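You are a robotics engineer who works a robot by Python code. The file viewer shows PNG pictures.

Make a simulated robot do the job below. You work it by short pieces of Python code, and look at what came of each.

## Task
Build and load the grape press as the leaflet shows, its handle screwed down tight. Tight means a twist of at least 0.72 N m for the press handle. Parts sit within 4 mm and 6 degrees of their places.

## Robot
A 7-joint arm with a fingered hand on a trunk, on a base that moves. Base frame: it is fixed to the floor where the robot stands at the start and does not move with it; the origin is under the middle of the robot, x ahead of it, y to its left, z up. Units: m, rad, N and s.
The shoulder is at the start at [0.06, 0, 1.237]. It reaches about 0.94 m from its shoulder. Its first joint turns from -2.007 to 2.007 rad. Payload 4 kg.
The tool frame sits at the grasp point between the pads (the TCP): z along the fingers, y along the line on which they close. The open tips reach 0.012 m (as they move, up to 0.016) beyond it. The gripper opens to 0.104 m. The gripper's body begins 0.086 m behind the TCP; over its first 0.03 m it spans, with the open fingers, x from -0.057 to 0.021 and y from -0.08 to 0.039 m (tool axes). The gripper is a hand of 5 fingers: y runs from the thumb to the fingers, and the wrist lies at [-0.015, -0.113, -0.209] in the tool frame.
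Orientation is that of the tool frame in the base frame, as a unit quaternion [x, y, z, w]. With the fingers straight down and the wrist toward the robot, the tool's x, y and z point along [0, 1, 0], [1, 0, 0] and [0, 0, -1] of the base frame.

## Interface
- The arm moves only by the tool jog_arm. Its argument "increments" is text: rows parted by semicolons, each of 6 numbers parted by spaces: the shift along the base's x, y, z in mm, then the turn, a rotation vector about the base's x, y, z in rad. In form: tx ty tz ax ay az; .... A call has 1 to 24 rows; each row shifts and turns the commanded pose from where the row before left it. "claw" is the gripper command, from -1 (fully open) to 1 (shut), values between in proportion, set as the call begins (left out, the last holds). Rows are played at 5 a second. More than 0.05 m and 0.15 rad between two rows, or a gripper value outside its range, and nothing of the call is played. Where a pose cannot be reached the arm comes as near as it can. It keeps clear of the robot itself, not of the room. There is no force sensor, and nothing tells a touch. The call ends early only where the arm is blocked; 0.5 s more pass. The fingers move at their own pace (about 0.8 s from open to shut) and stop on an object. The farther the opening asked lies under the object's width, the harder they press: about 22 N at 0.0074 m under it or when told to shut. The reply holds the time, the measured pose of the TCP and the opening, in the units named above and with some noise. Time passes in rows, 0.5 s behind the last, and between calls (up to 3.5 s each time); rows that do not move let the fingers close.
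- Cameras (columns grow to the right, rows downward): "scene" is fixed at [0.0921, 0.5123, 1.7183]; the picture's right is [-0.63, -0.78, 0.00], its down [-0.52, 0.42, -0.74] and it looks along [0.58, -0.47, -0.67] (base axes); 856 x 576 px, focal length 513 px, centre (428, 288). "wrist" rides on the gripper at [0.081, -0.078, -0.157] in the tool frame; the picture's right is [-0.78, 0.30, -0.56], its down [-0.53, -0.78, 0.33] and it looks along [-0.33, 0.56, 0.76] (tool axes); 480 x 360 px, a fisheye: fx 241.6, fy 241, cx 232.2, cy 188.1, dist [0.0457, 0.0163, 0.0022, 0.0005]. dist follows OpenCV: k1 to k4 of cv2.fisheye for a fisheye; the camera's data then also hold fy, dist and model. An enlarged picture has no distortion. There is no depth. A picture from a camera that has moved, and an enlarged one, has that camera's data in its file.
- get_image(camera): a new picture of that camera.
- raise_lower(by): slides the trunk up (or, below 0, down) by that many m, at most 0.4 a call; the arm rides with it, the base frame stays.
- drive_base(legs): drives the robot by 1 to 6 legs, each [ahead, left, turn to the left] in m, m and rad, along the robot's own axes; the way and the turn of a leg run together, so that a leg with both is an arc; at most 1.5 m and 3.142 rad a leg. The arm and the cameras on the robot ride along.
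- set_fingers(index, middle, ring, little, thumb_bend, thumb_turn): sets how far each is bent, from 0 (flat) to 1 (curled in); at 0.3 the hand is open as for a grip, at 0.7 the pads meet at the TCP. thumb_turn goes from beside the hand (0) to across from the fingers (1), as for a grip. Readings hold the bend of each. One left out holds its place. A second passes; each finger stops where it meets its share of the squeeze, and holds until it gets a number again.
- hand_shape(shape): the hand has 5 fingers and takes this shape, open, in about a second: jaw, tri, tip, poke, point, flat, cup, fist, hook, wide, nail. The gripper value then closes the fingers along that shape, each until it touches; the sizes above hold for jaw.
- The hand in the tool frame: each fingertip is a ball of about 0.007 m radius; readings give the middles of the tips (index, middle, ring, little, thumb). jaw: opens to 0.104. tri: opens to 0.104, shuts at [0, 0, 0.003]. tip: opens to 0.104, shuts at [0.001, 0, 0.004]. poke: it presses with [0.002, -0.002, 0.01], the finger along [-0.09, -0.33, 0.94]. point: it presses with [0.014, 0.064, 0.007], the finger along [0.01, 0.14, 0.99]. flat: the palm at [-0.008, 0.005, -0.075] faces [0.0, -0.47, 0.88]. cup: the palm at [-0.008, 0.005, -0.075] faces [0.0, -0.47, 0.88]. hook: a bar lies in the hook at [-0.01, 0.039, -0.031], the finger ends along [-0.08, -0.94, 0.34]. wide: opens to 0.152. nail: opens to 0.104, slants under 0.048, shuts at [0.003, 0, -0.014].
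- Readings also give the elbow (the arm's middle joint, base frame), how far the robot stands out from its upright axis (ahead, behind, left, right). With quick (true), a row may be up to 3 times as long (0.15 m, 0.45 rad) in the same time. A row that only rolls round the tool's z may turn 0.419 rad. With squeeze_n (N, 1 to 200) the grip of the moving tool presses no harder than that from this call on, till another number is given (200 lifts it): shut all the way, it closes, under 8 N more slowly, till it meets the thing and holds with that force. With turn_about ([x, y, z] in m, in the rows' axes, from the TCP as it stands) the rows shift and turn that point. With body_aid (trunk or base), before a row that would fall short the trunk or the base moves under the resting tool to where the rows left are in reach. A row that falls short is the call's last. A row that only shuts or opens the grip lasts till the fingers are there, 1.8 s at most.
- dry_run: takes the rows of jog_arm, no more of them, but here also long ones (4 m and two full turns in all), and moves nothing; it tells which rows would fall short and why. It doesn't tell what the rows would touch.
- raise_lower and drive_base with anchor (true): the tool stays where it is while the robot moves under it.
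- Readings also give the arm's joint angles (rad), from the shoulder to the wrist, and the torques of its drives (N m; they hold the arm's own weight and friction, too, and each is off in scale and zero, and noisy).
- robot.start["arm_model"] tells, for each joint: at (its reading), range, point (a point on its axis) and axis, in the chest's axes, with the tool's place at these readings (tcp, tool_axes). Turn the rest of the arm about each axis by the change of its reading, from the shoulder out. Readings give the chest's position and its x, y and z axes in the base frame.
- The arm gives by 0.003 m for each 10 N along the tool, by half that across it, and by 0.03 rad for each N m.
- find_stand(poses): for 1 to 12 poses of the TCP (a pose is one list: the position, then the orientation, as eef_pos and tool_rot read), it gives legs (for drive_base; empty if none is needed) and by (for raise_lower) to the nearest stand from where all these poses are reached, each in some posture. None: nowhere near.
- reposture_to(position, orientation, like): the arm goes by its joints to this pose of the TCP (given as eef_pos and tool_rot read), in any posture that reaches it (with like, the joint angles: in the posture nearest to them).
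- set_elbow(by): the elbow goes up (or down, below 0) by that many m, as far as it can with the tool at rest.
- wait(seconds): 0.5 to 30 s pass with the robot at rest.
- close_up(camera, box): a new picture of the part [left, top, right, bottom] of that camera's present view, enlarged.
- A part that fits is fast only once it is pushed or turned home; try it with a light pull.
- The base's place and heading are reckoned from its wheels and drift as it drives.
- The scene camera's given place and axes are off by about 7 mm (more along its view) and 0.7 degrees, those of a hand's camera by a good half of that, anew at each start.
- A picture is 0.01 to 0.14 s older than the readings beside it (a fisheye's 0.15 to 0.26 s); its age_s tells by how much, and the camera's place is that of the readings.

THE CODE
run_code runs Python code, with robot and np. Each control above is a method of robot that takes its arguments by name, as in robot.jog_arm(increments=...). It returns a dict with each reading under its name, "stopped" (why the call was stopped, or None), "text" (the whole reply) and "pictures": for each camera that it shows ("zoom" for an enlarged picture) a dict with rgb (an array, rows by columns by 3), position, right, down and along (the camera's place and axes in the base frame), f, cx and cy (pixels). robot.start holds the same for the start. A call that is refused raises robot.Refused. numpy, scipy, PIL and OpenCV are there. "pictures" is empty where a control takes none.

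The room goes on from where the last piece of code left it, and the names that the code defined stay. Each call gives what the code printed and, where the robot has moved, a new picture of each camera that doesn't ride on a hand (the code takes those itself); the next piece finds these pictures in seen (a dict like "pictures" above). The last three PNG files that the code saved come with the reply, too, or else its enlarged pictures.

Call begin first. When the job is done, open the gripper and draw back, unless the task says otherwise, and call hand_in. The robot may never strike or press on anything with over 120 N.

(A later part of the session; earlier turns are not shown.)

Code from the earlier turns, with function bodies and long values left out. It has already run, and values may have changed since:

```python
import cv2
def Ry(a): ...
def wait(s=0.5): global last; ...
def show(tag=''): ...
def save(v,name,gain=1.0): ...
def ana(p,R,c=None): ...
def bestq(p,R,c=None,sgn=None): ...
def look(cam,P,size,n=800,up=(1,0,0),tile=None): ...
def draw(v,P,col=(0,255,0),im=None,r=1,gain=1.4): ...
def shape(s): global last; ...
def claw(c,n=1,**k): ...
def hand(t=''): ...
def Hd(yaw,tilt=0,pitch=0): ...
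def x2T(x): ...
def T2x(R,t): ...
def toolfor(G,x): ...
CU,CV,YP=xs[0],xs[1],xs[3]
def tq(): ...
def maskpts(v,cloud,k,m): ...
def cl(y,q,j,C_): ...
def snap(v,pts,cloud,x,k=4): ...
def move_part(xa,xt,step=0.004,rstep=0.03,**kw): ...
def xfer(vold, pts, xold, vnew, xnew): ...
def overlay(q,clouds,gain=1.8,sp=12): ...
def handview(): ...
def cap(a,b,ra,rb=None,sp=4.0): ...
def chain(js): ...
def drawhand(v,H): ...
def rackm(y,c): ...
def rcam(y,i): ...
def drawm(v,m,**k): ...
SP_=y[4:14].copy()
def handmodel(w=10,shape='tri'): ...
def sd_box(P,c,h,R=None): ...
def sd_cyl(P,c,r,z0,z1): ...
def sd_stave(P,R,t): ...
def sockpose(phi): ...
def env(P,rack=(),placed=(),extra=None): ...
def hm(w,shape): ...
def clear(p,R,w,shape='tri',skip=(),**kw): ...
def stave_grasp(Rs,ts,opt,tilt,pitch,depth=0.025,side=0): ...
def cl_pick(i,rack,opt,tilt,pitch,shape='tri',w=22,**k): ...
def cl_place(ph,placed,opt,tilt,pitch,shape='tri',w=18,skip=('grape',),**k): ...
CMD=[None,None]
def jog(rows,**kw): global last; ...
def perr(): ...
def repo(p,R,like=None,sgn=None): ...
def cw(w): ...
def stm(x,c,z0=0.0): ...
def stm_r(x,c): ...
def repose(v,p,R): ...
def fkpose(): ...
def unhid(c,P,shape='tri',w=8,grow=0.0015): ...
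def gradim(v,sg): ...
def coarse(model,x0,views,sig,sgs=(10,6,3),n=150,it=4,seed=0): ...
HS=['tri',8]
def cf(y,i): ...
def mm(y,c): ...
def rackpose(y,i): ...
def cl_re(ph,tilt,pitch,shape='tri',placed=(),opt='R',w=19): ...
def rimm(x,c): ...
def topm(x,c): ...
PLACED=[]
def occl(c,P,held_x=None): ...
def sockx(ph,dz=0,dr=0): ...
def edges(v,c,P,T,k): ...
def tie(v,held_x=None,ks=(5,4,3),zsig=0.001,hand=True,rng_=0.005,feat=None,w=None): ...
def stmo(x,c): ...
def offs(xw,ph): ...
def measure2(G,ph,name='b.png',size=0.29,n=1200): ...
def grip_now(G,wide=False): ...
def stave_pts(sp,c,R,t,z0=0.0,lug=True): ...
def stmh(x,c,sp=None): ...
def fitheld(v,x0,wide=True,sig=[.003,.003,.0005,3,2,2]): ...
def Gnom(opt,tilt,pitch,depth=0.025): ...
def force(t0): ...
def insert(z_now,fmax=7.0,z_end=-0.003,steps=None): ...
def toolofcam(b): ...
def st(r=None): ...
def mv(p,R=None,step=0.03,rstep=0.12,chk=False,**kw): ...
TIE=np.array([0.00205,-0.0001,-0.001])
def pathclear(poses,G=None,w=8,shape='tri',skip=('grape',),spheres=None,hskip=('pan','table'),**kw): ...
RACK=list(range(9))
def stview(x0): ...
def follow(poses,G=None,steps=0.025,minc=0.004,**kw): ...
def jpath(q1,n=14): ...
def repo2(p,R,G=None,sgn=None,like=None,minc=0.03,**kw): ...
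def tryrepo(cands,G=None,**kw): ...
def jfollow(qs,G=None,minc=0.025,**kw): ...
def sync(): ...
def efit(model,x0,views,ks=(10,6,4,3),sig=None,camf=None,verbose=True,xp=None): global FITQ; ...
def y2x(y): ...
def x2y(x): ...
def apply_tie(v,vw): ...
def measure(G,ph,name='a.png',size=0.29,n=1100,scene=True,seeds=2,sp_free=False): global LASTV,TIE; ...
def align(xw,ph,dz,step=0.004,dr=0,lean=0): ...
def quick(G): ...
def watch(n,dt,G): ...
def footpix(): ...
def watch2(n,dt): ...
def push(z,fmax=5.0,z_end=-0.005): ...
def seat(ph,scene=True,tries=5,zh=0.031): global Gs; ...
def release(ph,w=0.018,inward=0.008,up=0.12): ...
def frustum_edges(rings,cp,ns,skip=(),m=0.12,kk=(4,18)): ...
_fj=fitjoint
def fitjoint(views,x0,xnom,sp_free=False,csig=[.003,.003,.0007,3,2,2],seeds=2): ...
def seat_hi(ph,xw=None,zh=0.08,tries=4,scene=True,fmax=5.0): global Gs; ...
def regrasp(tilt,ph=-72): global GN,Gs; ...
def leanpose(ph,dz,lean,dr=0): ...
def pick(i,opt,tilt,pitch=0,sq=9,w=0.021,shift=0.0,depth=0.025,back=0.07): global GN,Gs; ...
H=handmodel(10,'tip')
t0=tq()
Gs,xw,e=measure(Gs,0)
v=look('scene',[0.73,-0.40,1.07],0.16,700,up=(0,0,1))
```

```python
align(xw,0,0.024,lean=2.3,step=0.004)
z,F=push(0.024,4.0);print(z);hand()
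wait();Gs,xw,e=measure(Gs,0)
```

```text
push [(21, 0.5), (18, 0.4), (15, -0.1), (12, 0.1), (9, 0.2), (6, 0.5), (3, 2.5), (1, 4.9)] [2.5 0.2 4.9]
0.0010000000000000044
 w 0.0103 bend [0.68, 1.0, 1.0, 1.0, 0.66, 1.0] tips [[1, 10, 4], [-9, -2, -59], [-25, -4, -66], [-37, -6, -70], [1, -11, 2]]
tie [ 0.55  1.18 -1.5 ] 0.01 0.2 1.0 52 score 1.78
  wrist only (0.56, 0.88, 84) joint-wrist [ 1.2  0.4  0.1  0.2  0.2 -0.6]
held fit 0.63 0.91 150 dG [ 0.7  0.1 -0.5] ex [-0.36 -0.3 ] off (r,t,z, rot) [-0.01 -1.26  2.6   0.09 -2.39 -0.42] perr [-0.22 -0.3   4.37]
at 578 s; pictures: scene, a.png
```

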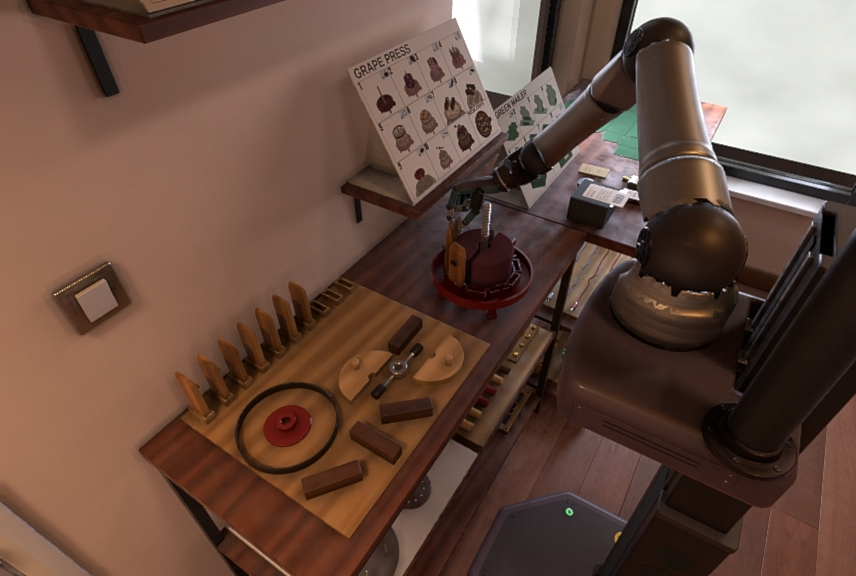

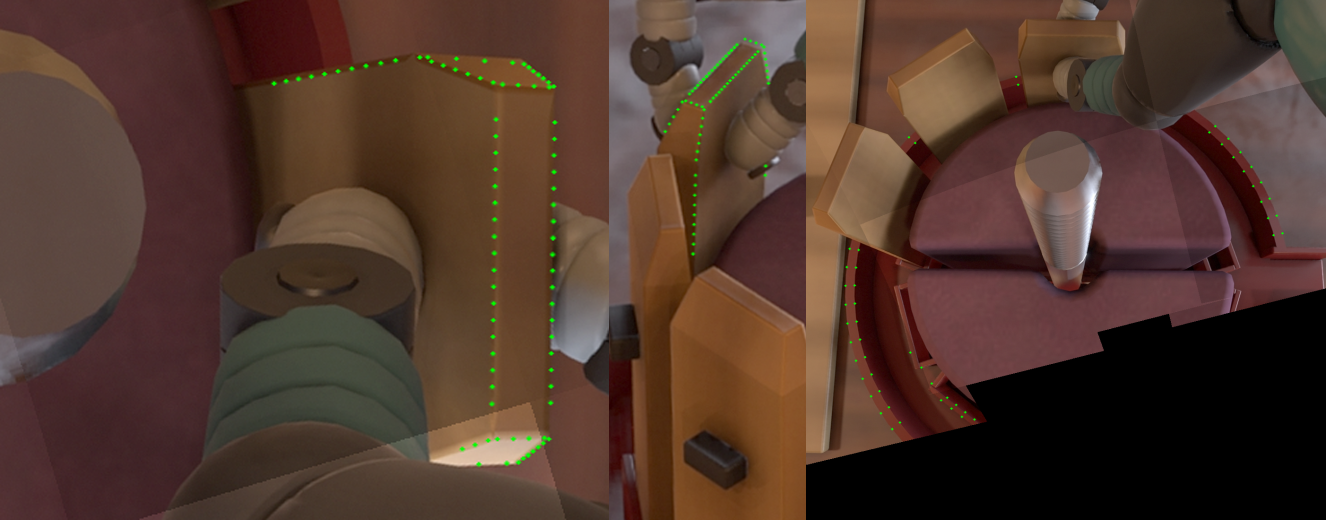

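```python
claw(cw(0.017),3);hand()
a=(CMD[0]+[-0.001,0,0.016],CMD[1]);b=(CMD[0]+[-0.004,0,0.034],CMD[1]);c=(CMD[0]+[-0.02,0,0.07],CMD[1]);d=(CMD[0]+[-0.04,-0.01,0.17],CMD[1])
t0=tq();follow([a,b],None,steps=[0.005,0.006],minc=0.002,w=17,shape='tip');print(force(t0).round(1));PLACED.append(0)
follow([c,d],None,steps=[0.01,0.02],minc=0.002,w=17,shape='tip');wait()
def checkst(name='a.png',wrist=True):
    views=[look('scene',[CU,CV,0.99],0.24,900,up=(0,0,1))]
    if wrist:
        vw=look('wrist',[CU,CV,0.97],0.3,1000);tie(vw);views.append(vw)
    ims=[]
    for v in views:
        P=np.vstack([(lambda m:m[0][m[2]>0])(stave_pts(SP_,v,*sockpose(ph),z0=0.08)) for ph in PLACED])
        ims.append(cv2.resize(draw(v,P,r=1),(800,800),interpolation=cv2.INTER_AREA))
    save(np.hstack(ims),name);return views
checkst();
```

```text
w 0.0182 bend [0.65, 1.0, 1.0, 1.0, 0.63, 1.0] tips [[1, 14, 4], [-9, -2, -59], [-25, -4, -66], [-37, -6, -70], [1, -14, 1]]
clear (0.006, 'leaflet', 'index', 1, np.float64(0.33))
[-0.5 -0.4  0.8]
clear (0.0067, 'st0', 'index', 0, np.float64(0.0))
tie [0.32 0.79 0.76] 0.02 0.26 0.98 229 score 1.80
at 585 s; pictures: scene, a.png
```

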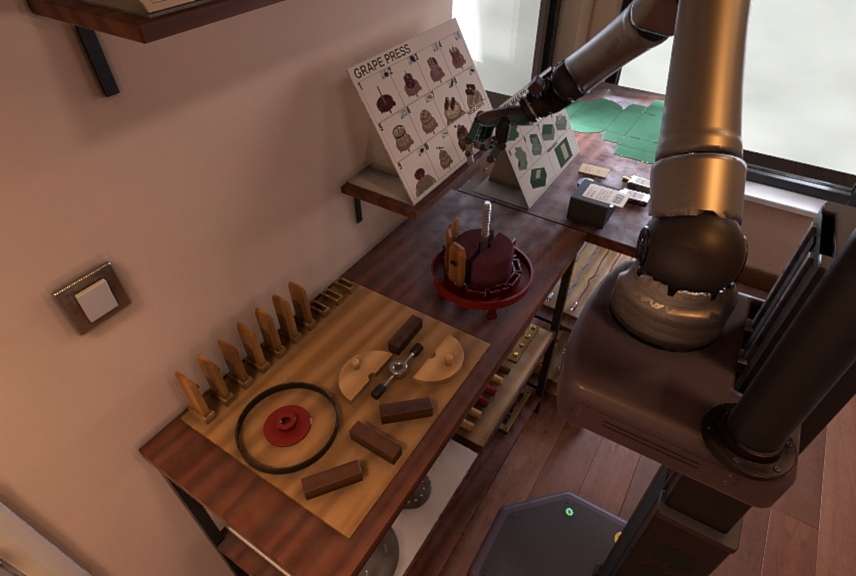

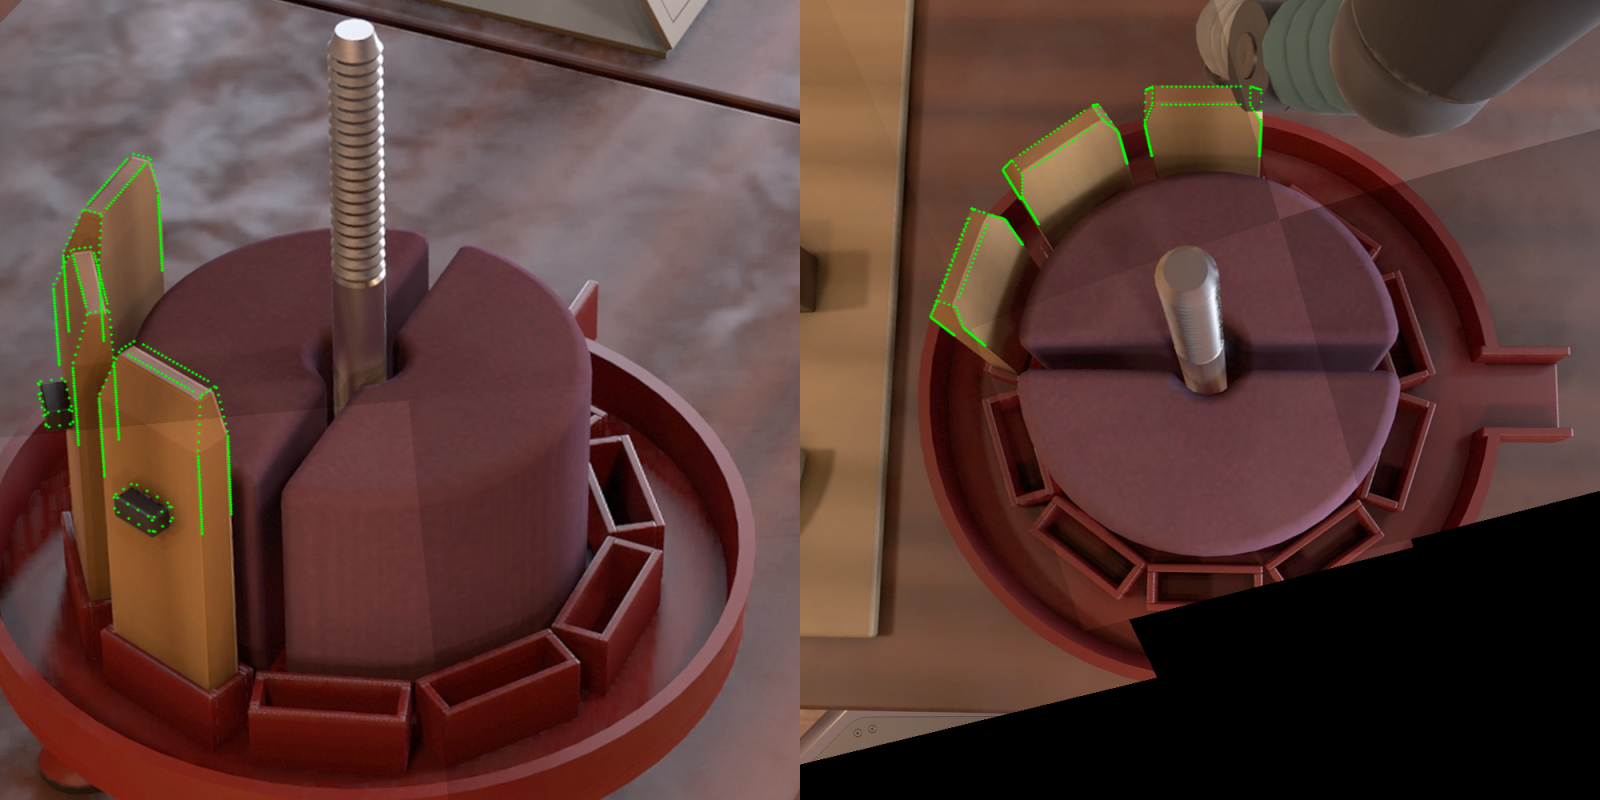

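```python
for ph,pl in((-36,PLACED),(-72,PLACED+[-36])):
  for tilt in(22,26):
    for pitch in(0,-3):
        p,R=stave_grasp(*sockpose(ph),'R',tilt,pitch)
        print(ph,tilt,pitch,cl_pick(6,RACK,'R',tilt,pitch,'tri',w=20),cl_place(ph,pl,'R',tilt,pitch),min(clear(p+[0,0,dz],R,11,'tri',placed=pl,skip=('grape',)) for dz in(0.035,0.05,0.07,0.09,0.11)))
G=Gnom('R',26,0)
for dz in(0.21,0.1,0):
    pt,Rt=toolfor(G,sockx(-36,dz));print(dz,pt,bestq(pt,Rt,sgn=-1),bestq(pt,Rt,sgn=1))
for pp in([0.72,-0.15,1.10],[0.70,-0.2,1.25],[0.68,-0.45,1.24]):
  for yaw in(-90,-70,-50,-36,-20):
    print(pp,yaw,[o[2] for o in ana(np.array(pp),Hd(yaw,26,0)) if o[0]==0 and o[2][5]<0])
```

```text
-36 22 0 (0.006, 'rack5', 'thumb') (0.0148, 'leaflet', 'middle') (0.0159, 'leaflet', 'index')
-36 22 -3 (0.0046, 'rack5', 'thumb') (0.0163, 'leaflet', 'index') (0.0168, 'leaflet', 'index')
-36 26 0 (0.0059, 'rack5', 'thumb') (0.0161, 'leaflet', 'index') (0.0167, 'leaflet', 'index')
-36 26 -3 (0.0044, 'rack5', 'thumb') (0.0173, 'leaflet', 'index') (0.0167, 'leaflet', 'index')
-72 22 0 (0.006, 'rack5', 'thumb') (0.0211, 'st-36', 'thumb') (0.0243, 'st-36', 'thumb')
-72 22 -3 (0.0046, 'rack5', 'thumb') (0.0208, 'st-36', 'thumb') (0.0238, 'st-36', 'thumb')
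-72 26 0 (0.0059, 'rack5', 'thumb') (0.0212, 'st-36', 'thumb') (0.0243, 'st-36', 'thumb')
-72 26 -3 (0.0044, 'rack5', 'thumb') (0.0209, 'st-36', 'thumb') (0.0238, 'st-36', 'thumb')
0.21 [ 0.6986 -0.4575  1.2242] [ 0.8593  0.6038 -0.      1.6372 -2.0475 -0.5556  2.2192] [ 0.8593  0.6038 -0.      1.6372  1.0941  0.5556 -0.9224]
0.1 [ 0.6986 -0.4575  1.1142] [ 0.8592  0.8283  0.      1.6508 -1.6451 -0.4892  1.7572] [ 0.8592  0.8283  0.      1.6508  1.4965  0.4892 -1.3844]
0 [ 0.6986 -0.4575  1.0142] [ 0.8592  1.0684  0.      1.5773 -1.3362 -0.5027  1.4068] [ 0.8592  1.0684  0.      1.5773  1.8054  0.5027 -1.7348]
[0.72, -0.15, 1.1] -90 [array([-0.2028,  0.737 ,  0.    ,  1.9405,  1.7632, -0.7415, -0.0002])]
[0.72, -0.15, 1.1] -70 [array([-0.1035,  0.6865,  0.    ,  2.0712,  1.2337, -0.5643,  0.1493])]
[0.72, -0.15, 1.1] -50 [array([ 0.0436,  0.6653,  0.    ,  2.1294,  0.5164, -0.4513,  0.4373])]
[0.72, -0.15, 1.1] -36 [array([ 0.1551,  0.6689, -0.    ,  2.1189, -0.071 , -0.4174,  0.7155])]
[0.72, -0.15, 1.1] -20 [array([ 0.2659,  0.6917,  0.    ,  2.0565, -0.7549, -0.4386,  1.0665])]
[0.7, -0.2, 1.25] -90 [array([-0.0805,  0.3101, -0.    ,  2.0049,  2.0504, -0.7926, -0.5309])]
[0.7, -0.2, 1.25] -70 [array([ 0.0398,  0.2309,  0.    ,  2.1133,  1.8652, -0.4671, -0.7031])]
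[0.7, -0.2, 1.25] -50 [array([ 0.2018,  0.2067, -0.    ,  2.1448,  1.7996, -0.1114, -1.0079])]
[0.7, -0.2, 1.25] -36 [array([ 0.3142,  0.2286, -0.    ,  2.1161, -1.8244, -0.1437,  2.3624])]
[0.7, -0.2, 1.25] -20 [array([ 0.4169,  0.2871,  0.    ,  2.0368, -1.888 , -0.4148,  2.1538])]
[0.68, -0.45, 1.24] -90 [array([ 0.5751,  0.4235, -0.    ,  1.8744,  1.9414, -0.3524, -0.924 ])]
[0.68, -0.45, 1.24] -70 []
[0.68, -0.45, 1.24] -50 [array([ 0.8234,  0.4745, -0.    ,  1.7942, -2.0168, -0.3541,  2.3769])]
[0.68, -0.45, 1.24] -36 [array([ 0.8803,  0.5377,  0.    ,  1.6914, -2.0652, -0.5811,  2.2192])]
[0.68, -0.45, 1.24] -20 [array([ 0.9174,  0.6285, -0.    ,  1.5388, -2.1589, -0.832 ,  2.0975])]
at 585 s; pictures: none, as the robot has not moved
```

```python
repo2([0.70,-0.15,1.20],Hd(-90.5,26),None,sgn=-1,w=18,shape='tip')
shape('tri');HS[0]='tri'
pick(6,'R',26,0,sq=9,w=0.021)
follow([(np.array([0.72,-0.12,1.09]),Hd(-90,26))],Gs);
follow([(np.array([0.72,-0.12,1.09]),Hd(-12,26))],Gs);show()
follow([(np.array([0.70,-0.15,1.25]),Hd(-12,26))],Gs);show()
pt,Rt=toolfor(Gs,sockx(-36,0.085))
follow([(np.array([0.68,-0.44,1.25]),Hd(-28,26)),(np.r_[pt[:2],1.22],Rt),(pt,Rt)],Gs,minc=0.003);wait();show()
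Gs,xw,e=measure(Gs,-36)
```

```text
repo clear (0.0003, 'leaflet', 'index', 4, np.float64(0.75)) [-0.2163  0.4446  0.      2.0065  1.9968 -0.8228 -0.3016]
Traceback (most recent call last):
  File "code124", line 2, in <module>
    repo2([0.70,-0.15,1.20],Hd(-90.5,26),None,sgn=-1,w=18,shape='tip')
    ~~~~~^^^^^^^^^^^^^^^^^^^^^^^^^^^^^^^^^^^^^^^^^^^^^^^^^^^^^^^^^^^^^
  File "code84", line 7, in repo2
    if c[0]<minc:raise Exception('too tight')
                 ^^^^^^^^^^^^^^^^^^^^^^^^^^^^
Exception: too tight
at 585 s; pictures: none, as the robot has not moved
```

```python
follow([(np.array([0.62,-0.33,1.25]),CMD[1]),(np.array([0.66,-0.12,1.25]),Hd(-15,26,-5))],None,w=18,shape='tip');show()
repo2([0.70,-0.15,1.20],Hd(-90.5,26),None,sgn=-1,w=18,shape='tip')
shape('tri');HS[0]='tri'
pick(6,'R',26,0,sq=9,w=0.021)
follow([(np.array([0.72,-0.12,1.09]),Hd(-90,26))],Gs);
follow([(np.array([0.72,-0.12,1.09]),Hd(-12,26))],Gs);show()
follow([(np.array([0.70,-0.15,1.25]),Hd(-12,26))],Gs);show()
pt,Rt=toolfor(Gs,sockx(-36,0.085))
follow([(np.array([0.68,-0.44,1.25]),Hd(-28,26)),(np.r_[pt[:2],1.22],Rt),(pt,Rt)],Gs,minc=0.003);wait();show()
Gs,xw,e=measure(Gs,-36)
```

```text
clear (0.0662, 'spindle', 'thumb', 0, np.float64(0.0))
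 p [ 0.6593 -0.1176  1.2506] w 0.0184 q [ 0.935  0.185  0.749  2.272  1.829  0.194 -1.555]
repo clear (0.131, 'hishelf', 'cam', 12, np.float64(1.0)) [-0.2123  0.4425 -0.      2.0081  1.9961 -0.8197 -0.304 ]
repo p [ 0.6995 -0.1505  1.2001] w 0.0184 q [-0.183  0.445  0.035  2.009  1.983 -0.827 -0.297]
clear (0.0133, 'rack6', 'middle', 1, np.float64(1.0))
stave 6 off [-0.  -2.6  0.2] (0.54, 0.9, 88) perr [ 1.61 -1.18  1.17]
F down [-0.2  0.   0. ] [ 0.46 -0.23  0.93]
 w 0.0077 bend [0.67, 0.67, 1.0, 1.0, 0.67, 1.0] tips [[8, 11, 4], [-8, 13, 4], [-25, -5, -64], [-36, -6, -70], [0, -11, 3]]
 w 0.0073 bend [0.66, 0.67, 1.0, 1.0, 0.67, 1.0] tips [[9, 11, 4], [-9, 11, 5], [-25, -4, -65], [-36, -6, -70], [0, -11, 3]]
clear (0.0508, 'rack5', 'part', 0, np.float64(0.0))
clear (0.1079, 'shelf', 'rest', 0, np.float64(1.0))
 p [ 0.719  -0.1217  1.0905] w 0.0071 q [ 0.634  0.798  0.463  2.032 -0.531 -0.291  0.531]
clear (0.0993, 'leaflet', 'rest', 0, np.float64(0.48))
 p [ 0.6982 -0.1503  1.2501] w 0.0071 q [ 1.309  0.607  1.22   2.049 -0.604  0.213  0.571]
clear (0.006, 'grape', 'part', 2, np.float64(1.0))
 p [ 0.6997 -0.4564  1.1003] w 0.0071 q [ 1.447  1.096  0.855  1.648 -0.764  0.141  0.391]
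tie [ 1.53  0.11 -0.92] -0.08 0.32 0.97 103 score 1.79
  wrist only (0.39, 0.94, 138) joint-wrist [ 0.3 -0.1 -0.7  0.1  0.1  0. ]
held fit 0.66 0.83 310 dG [-0.5 -1.8 -1.1] ex [-0.35 -0.85] off (r,t,z, rot) [-0.7   1.57 85.88 -0.61  1.18  2.43] perr [1.08 1.11 1.08]
at 624 s; pictures: scene, c.png, a.png
```

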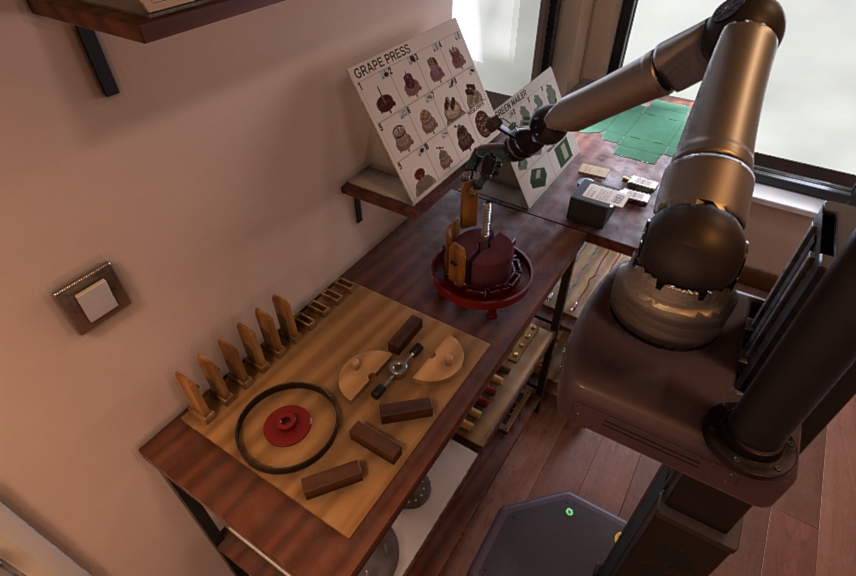

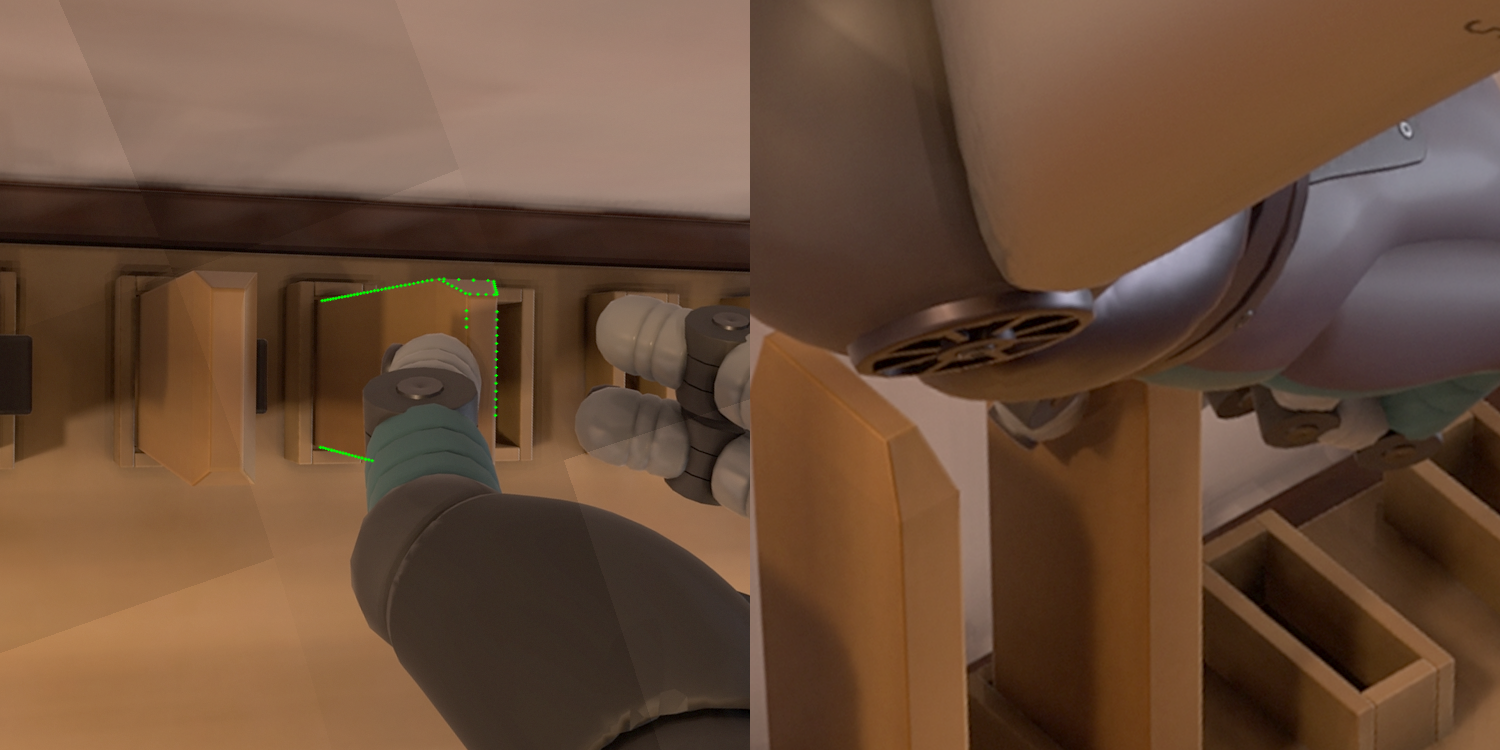

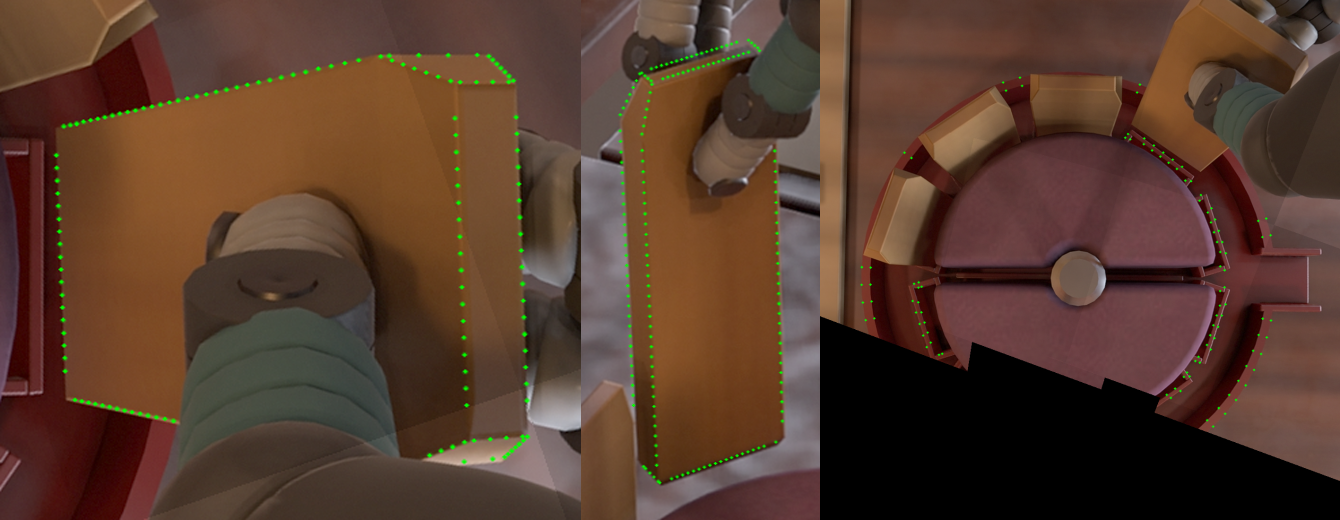

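```python
def seat2(ph,xw,zs=(0.034,),tries=3,fmax=5.0,scene=True):
    global Gs
    for z_ in zs:
        t0=tq();align(xw,ph,z_,step=0.007);F=force(t0);wait();Gs,xw,e=measure(Gs,ph,scene=scene,seeds=1)
        print('F',F.round(1))
    for k in range(tries):
        if FITQ[1]<0.6:print('poor fit');return False
        if np.abs(e[:2]).max()<3.5 and np.abs(e[3:]).max()<2.5:
            align(xw,ph,0.024,step=0.004);z,F=push(0.024,fmax)
            if z<0.004:return True
            print('held up at',z);mv(CMD[0]+[0,0,0.034-z],step=0.005)
        else:align(xw,ph,0.034)
        wait();Gs,xw,e=measure(Gs,ph,scene=scene,seeds=1)
    return False
ok=seat2(-36,xw);print(ok);show()
```

```text
tie [ 1.55  0.04 -0.82] -0.03 0.21 1.0 39 score 1.82
  wrist only (0.38, 0.91, 107) joint-wrist [ 0.   0.1 -0.7 -0.3  0.2  0.1]
held fit 0.61 0.85 224 dG [-0.2 -1.2  0.2] ex [-0.26 -0.79] off (r,t,z, rot) [-0.99 -1.03 33.25 -0.09  0.85  0.13] perr [0.97 0.11 0.52]
F [-0.5 -0.1  0.5]
push [(21, 3.2), (18, 3.2), (15, 3.2), (12, 2.6), (9, 1.6), (6, 1.8), (3, 3.5), (1, 3.1), (-1, 4.1), (-3, 5.6)] [0.1 0.6 5.6]
True
 p [ 0.697  -0.459   1.0153] w 0.0062 q [ 1.344  1.227  0.658  1.614 -0.761 -0.105  0.379]
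at 633 s; pictures: scene, a.png
```

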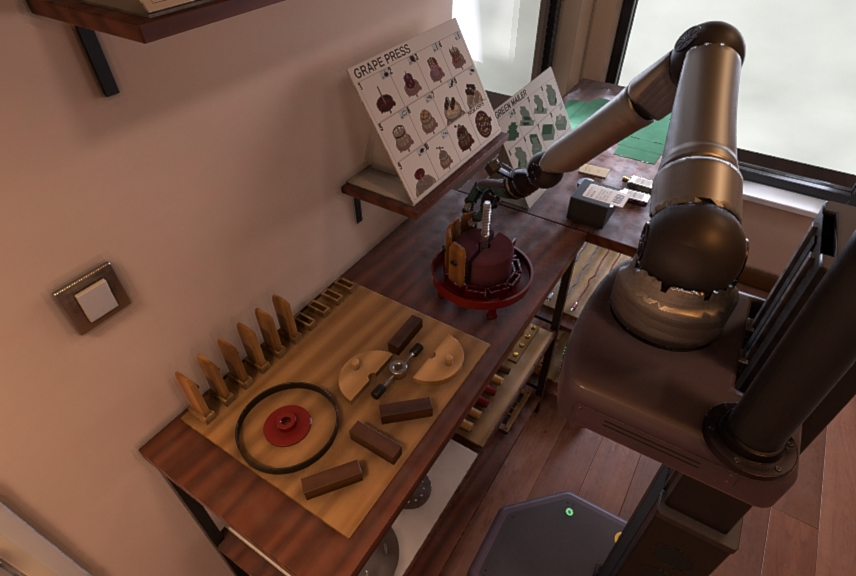

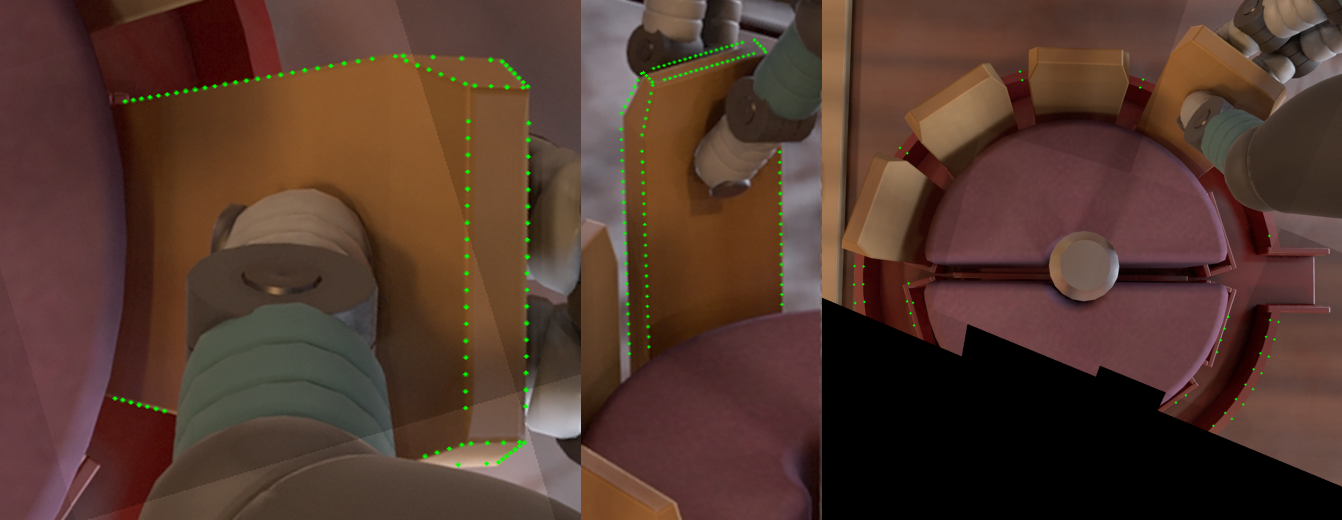

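```python
release(-36);wait();checkst('b.png')
follow([(np.array([0.66,-0.44,1.22]),CMD[1]),(np.array([0.66,-0.14,1.23]),CMD[1])],None,w=18);show()
repo2([0.70,-0.12,1.20],Hd(-90.5,26),None,sgn=-1,w=18)
pick(5,'R',26,0,sq=9,w=0.021)
pt,Rt=toolfor(Gs,sockx(-72,0.085))
follow([([0.70,-0.18,1.25],Hd(-80,26)),([pt[0]-0.02,-0.33,1.25],Rt),([pt[0],pt[1],1.24],Rt),(pt,Rt)],Gs,minc=0.003);wait();show()
Gs,xw,e=measure(Gs,-72)
```

```text
clear (0.0173, 'leaflet', 'index', 0, np.float64(1.0))
tie [ 2.13  1.25 -0.95] 0.04 0.21 0.96 126 score 1.76
clear (0.0343, 'spindle', 'thumb', 0, np.float64(0.0))
 p [ 0.662  -0.1389  1.2324] w 0.0175 q [ 0.168  0.154  0.052  2.321  0.328 -0.147  0.38 ]
repo clear (0.1086, 'hishelf', 'cam', 8, np.float64(0.5)) [-0.2868  0.4659  0.      1.9789  2.0397 -0.8651 -0.2835]
repo p [ 0.7007 -0.1203  1.1993] w 0.0175 q [-0.267  0.459  0.026  1.986  2.026 -0.873 -0.276]
clear (0.0133, 'rack5', 'middle', 1, np.float64(1.0))
stave 5 off [-1.2 -1.9  0.1] (0.55, 0.92, 92) perr [-0.87  0.06  0.85]
F down [-0.3  0.2 -0.1] [-0.58 -1.2  -0.19]
 w 0.0056 bend [0.67, 0.68, 1.0, 1.0, 0.67, 1.0] tips [[10, 9, 3], [-9, 11, 4], [-25, -6, -64], [-36, -6, -69], [-2, -13, 4]]
 w 0.0041 bend [0.68, 0.67, 1.0, 1.0, 0.69, 1.0] tips [[10, 8, 4], [-9, 11, 4], [-24, -5, -65], [-37, -5, -72], [-2, -13, 3]]
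clear (0.006, 'grape', 'part', 3, np.float64(1.0))
 p [ 0.6567 -0.485   1.0992] w 0.0049 q [ 0.433  0.827 -0.452  1.881  2.478  0.389 -1.602]
tie [ 1.98 -0.52 -0.09] 0.08 0.32 0.98 80 score 1.81
  wrist only (0.25, 0.82, 123) joint-wrist [ 0.9 -0.8 -1.6  0.4  0.  -0.3]
held fit 0.52 0.89 268 dG [-1.5 -2.9  0.8] ex [-0.22 -0.5 ] off (r,t,z, rot) [-3.34  1.71 83.56  0.02  0.9   5.  ] perr [0.05 1.5  0.05]
at 671 s; pictures: scene, b.png, c.png, a.png
```

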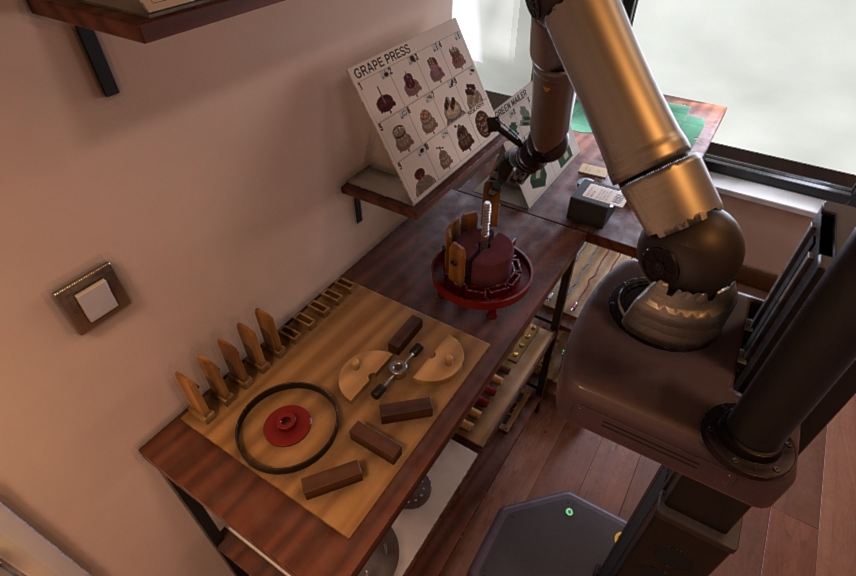

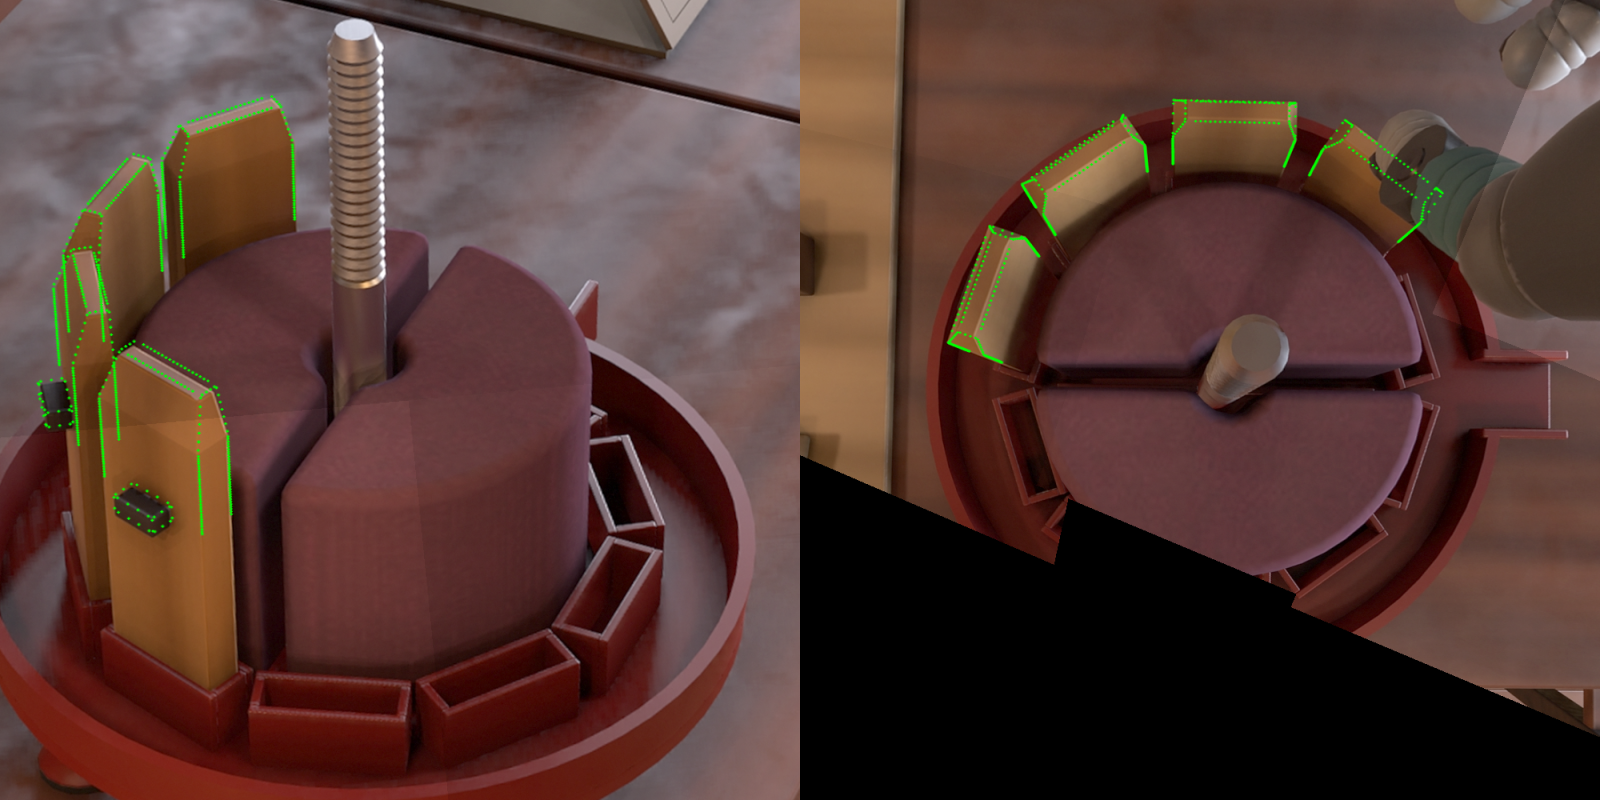

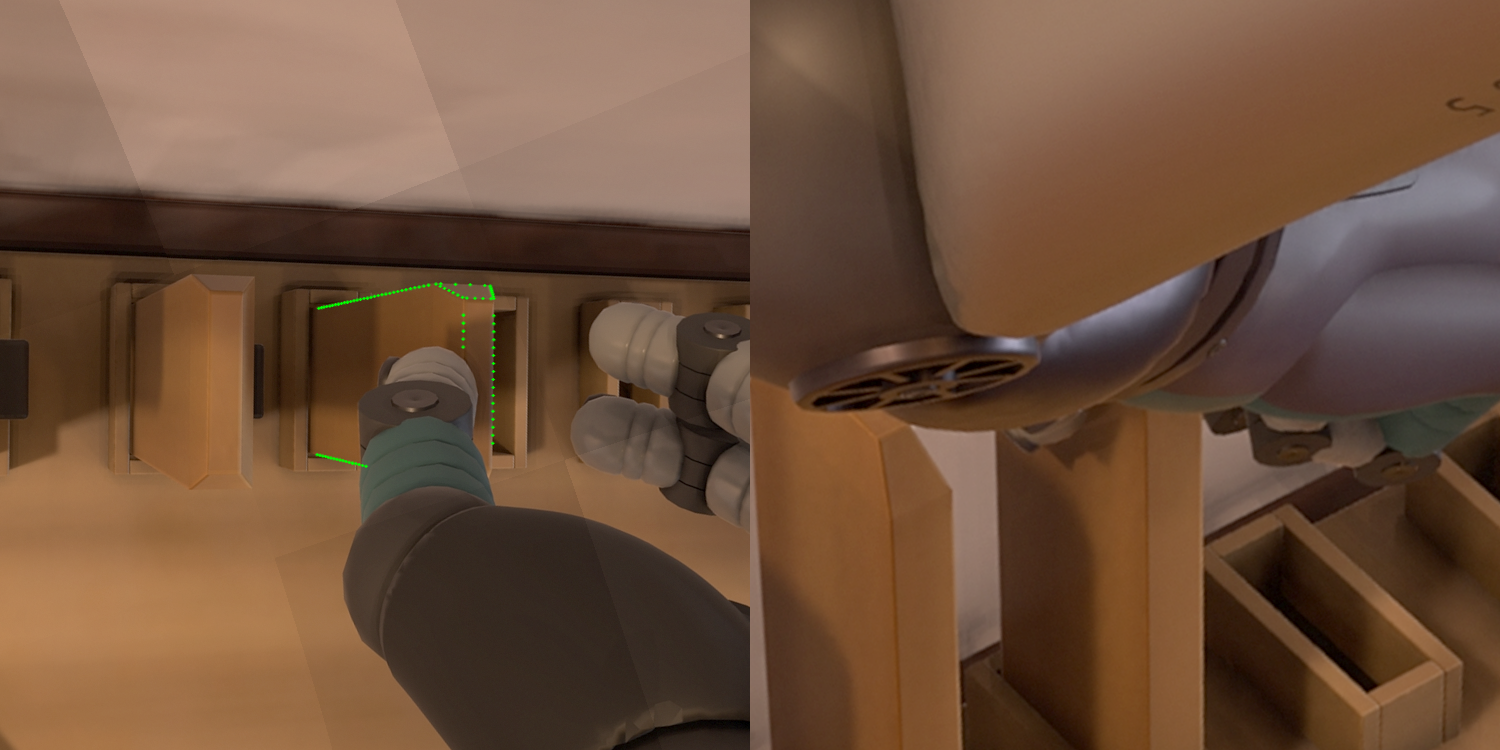

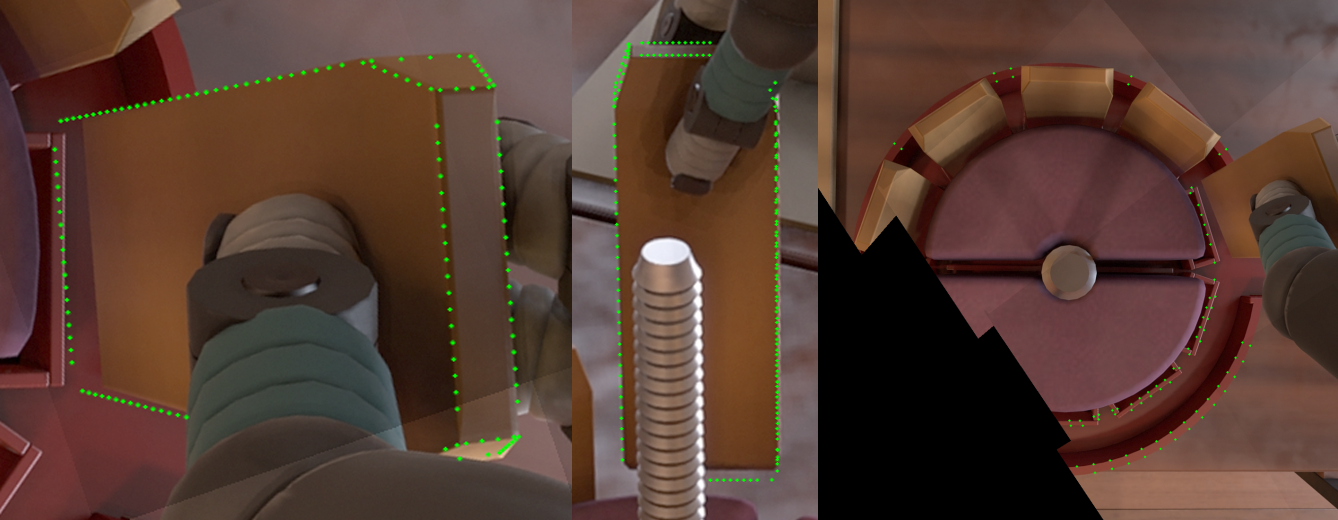

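```python
def leanG(G,a,dz=0.101):
    R,t=G;c=t+R@[0,0,dz];R2=R@Ry(a);return R2,c-R2@[0,0,dz]
Gs,xw,e=measure(leanG(Gs,-2.6),-72,seeds=1)
```

```text
tie [ 2.   -0.58 -0.17] 0.06 0.33 0.98 85 score 1.81
  wrist only (0.39, 0.86, 132) joint-wrist [ 0.3 -0.2 -1.   0.4  0.1 -0.1]
held fit 0.38 0.94 291 dG [ 0.6 -0.2 -0.5] ex [-0.34 -0.73] off (r,t,z, rot) [ 1.07  2.35 84.23  0.2  -1.24  5.08] perr [0.05 1.5  0.05]
at 671 s; pictures: a.png
```

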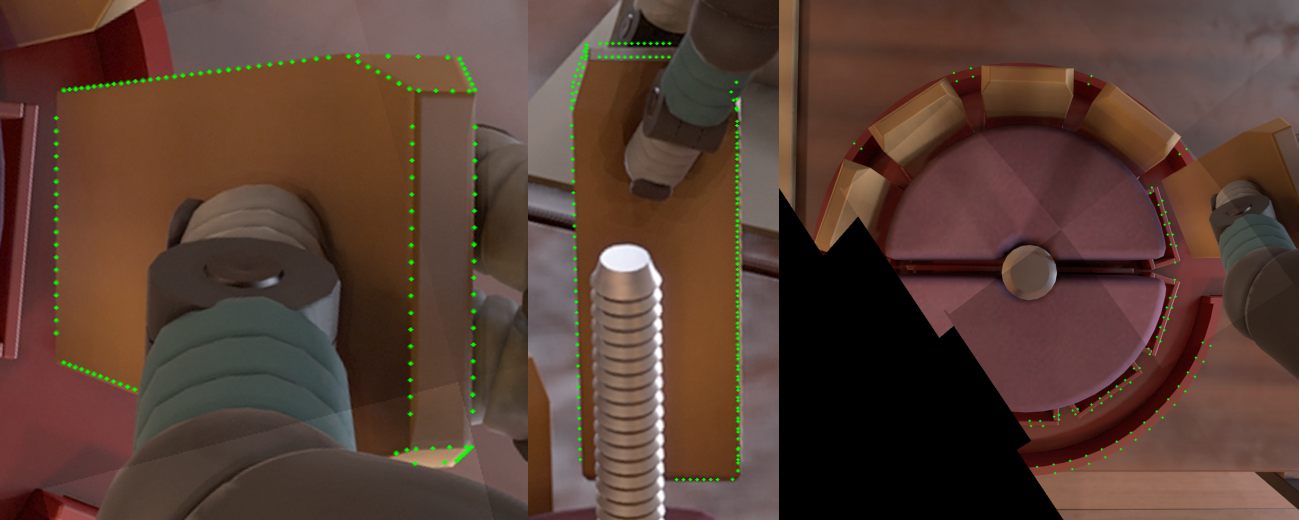

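```python
def fitjoint(views,x0,xnom,sp_free=False,csig=[.003,.003,.0007,3,2,2],seeds=2):
    global FITQ
    best=None
    for a in((0,-2.5,2.5) if seeds>1 else(0,)):
        xs_=T2x(*leanG(x2T(x0),a))
        x,ex=_fj(views[:1],xs_,xnom,False,csig,1 if a==0 else 0);q1=FITQ
        if len(views)>1:x,ex=_fj(views,x,xnom,sp_free,csig,0)
        sc=FITQ[1]*FITQ[2]
        if best is None or sc>best[0]:best=(sc,x,ex,FITQ,q1,a)
    FITQ=best[3];print('  wrist only',best[4],'seed',best[5]);return best[1],best[2]
align(xw,-72,0.078);wait();Gs,xw,e=measure(Gs,-72)
```

```text
tie [ 3.08  0.03 -0.65] -0.04 0.32 0.97 79 score 1.79
  wrist only (0.34, 0.96, 135) seed 0
held fit 0.5 0.92 264 dG [-0.4 -1.1  0.1] ex [-1.04 -0.66] off (r,t,z, rot) [-0.7  -1.57 77.71 -0.38  0.49 -0.34] perr [-1.62  0.39  0.49]
at 673 s; pictures: scene, a.png
```

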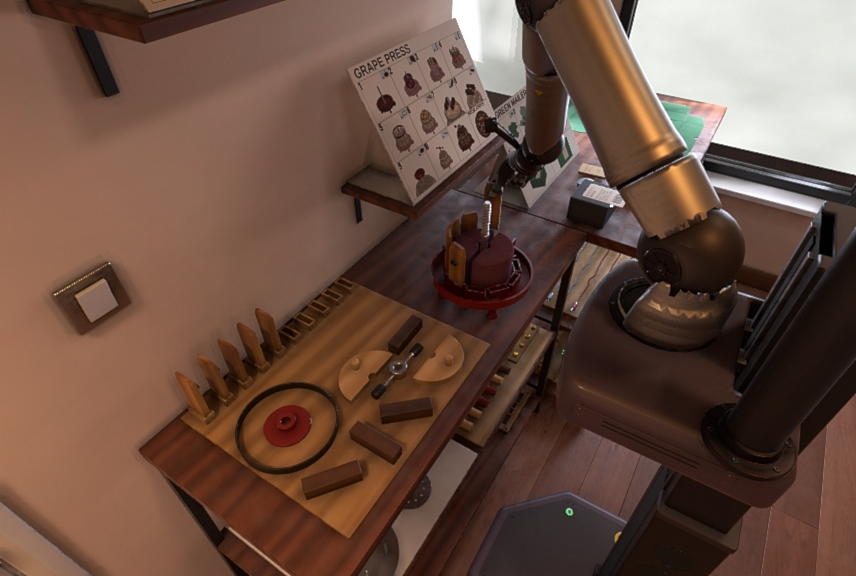

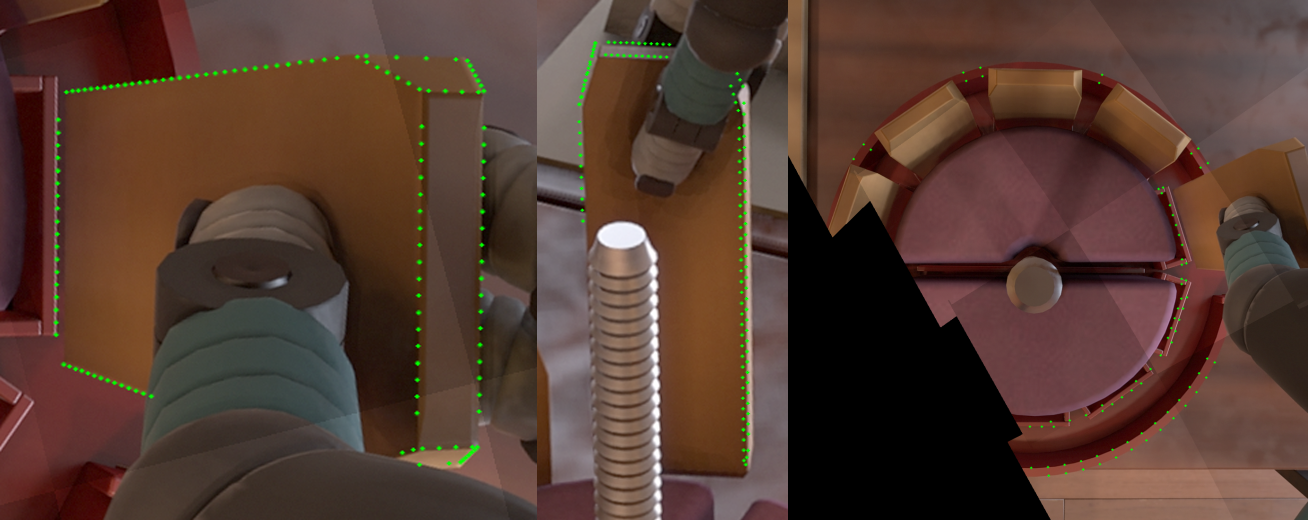

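```python
Gs=leanG(Gs,-0.55);xw=T2x(*leanG(x2T(xw),-0.55));print(offs(xw,-72))
ok=seat2(-72,xw);print(ok);show()
```

```text
[ 0.2732 -1.5795 77.7079 -0.3787 -0.0615 -0.3386]
tie [ 1.72 -0.31 -1.34] 0.03 0.19 1.0 38 score 1.80
  wrist only (0.54, 0.96, 103) seed 0
held fit 0.54 0.91 191 dG [-0.  -3.  -0.6] ex [-0.58 -0.56] off (r,t,z, rot) [-3.28  0.43 34.17  0.17  1.62 -0.36] perr [-0.36  1.07  0.75]
F [ 1.5 -1.1 -2.4]
push [(21, 2.2), (18, 0.9), (15, 1.3), (12, 2.3), (9, 0.0), (6, 0.7), (3, -0.6), (1, -0.0), (-1, 0.9), (-3, 2.0), (-5, 6.1)] [-0.8  0.3  6.1]
True
 p [ 0.6542 -0.4879  1.0138] w 0.0058 q [ 0.305  1.119 -0.569  1.82   2.744  0.527 -1.585]
at 683 s; pictures: scene, a.png
```

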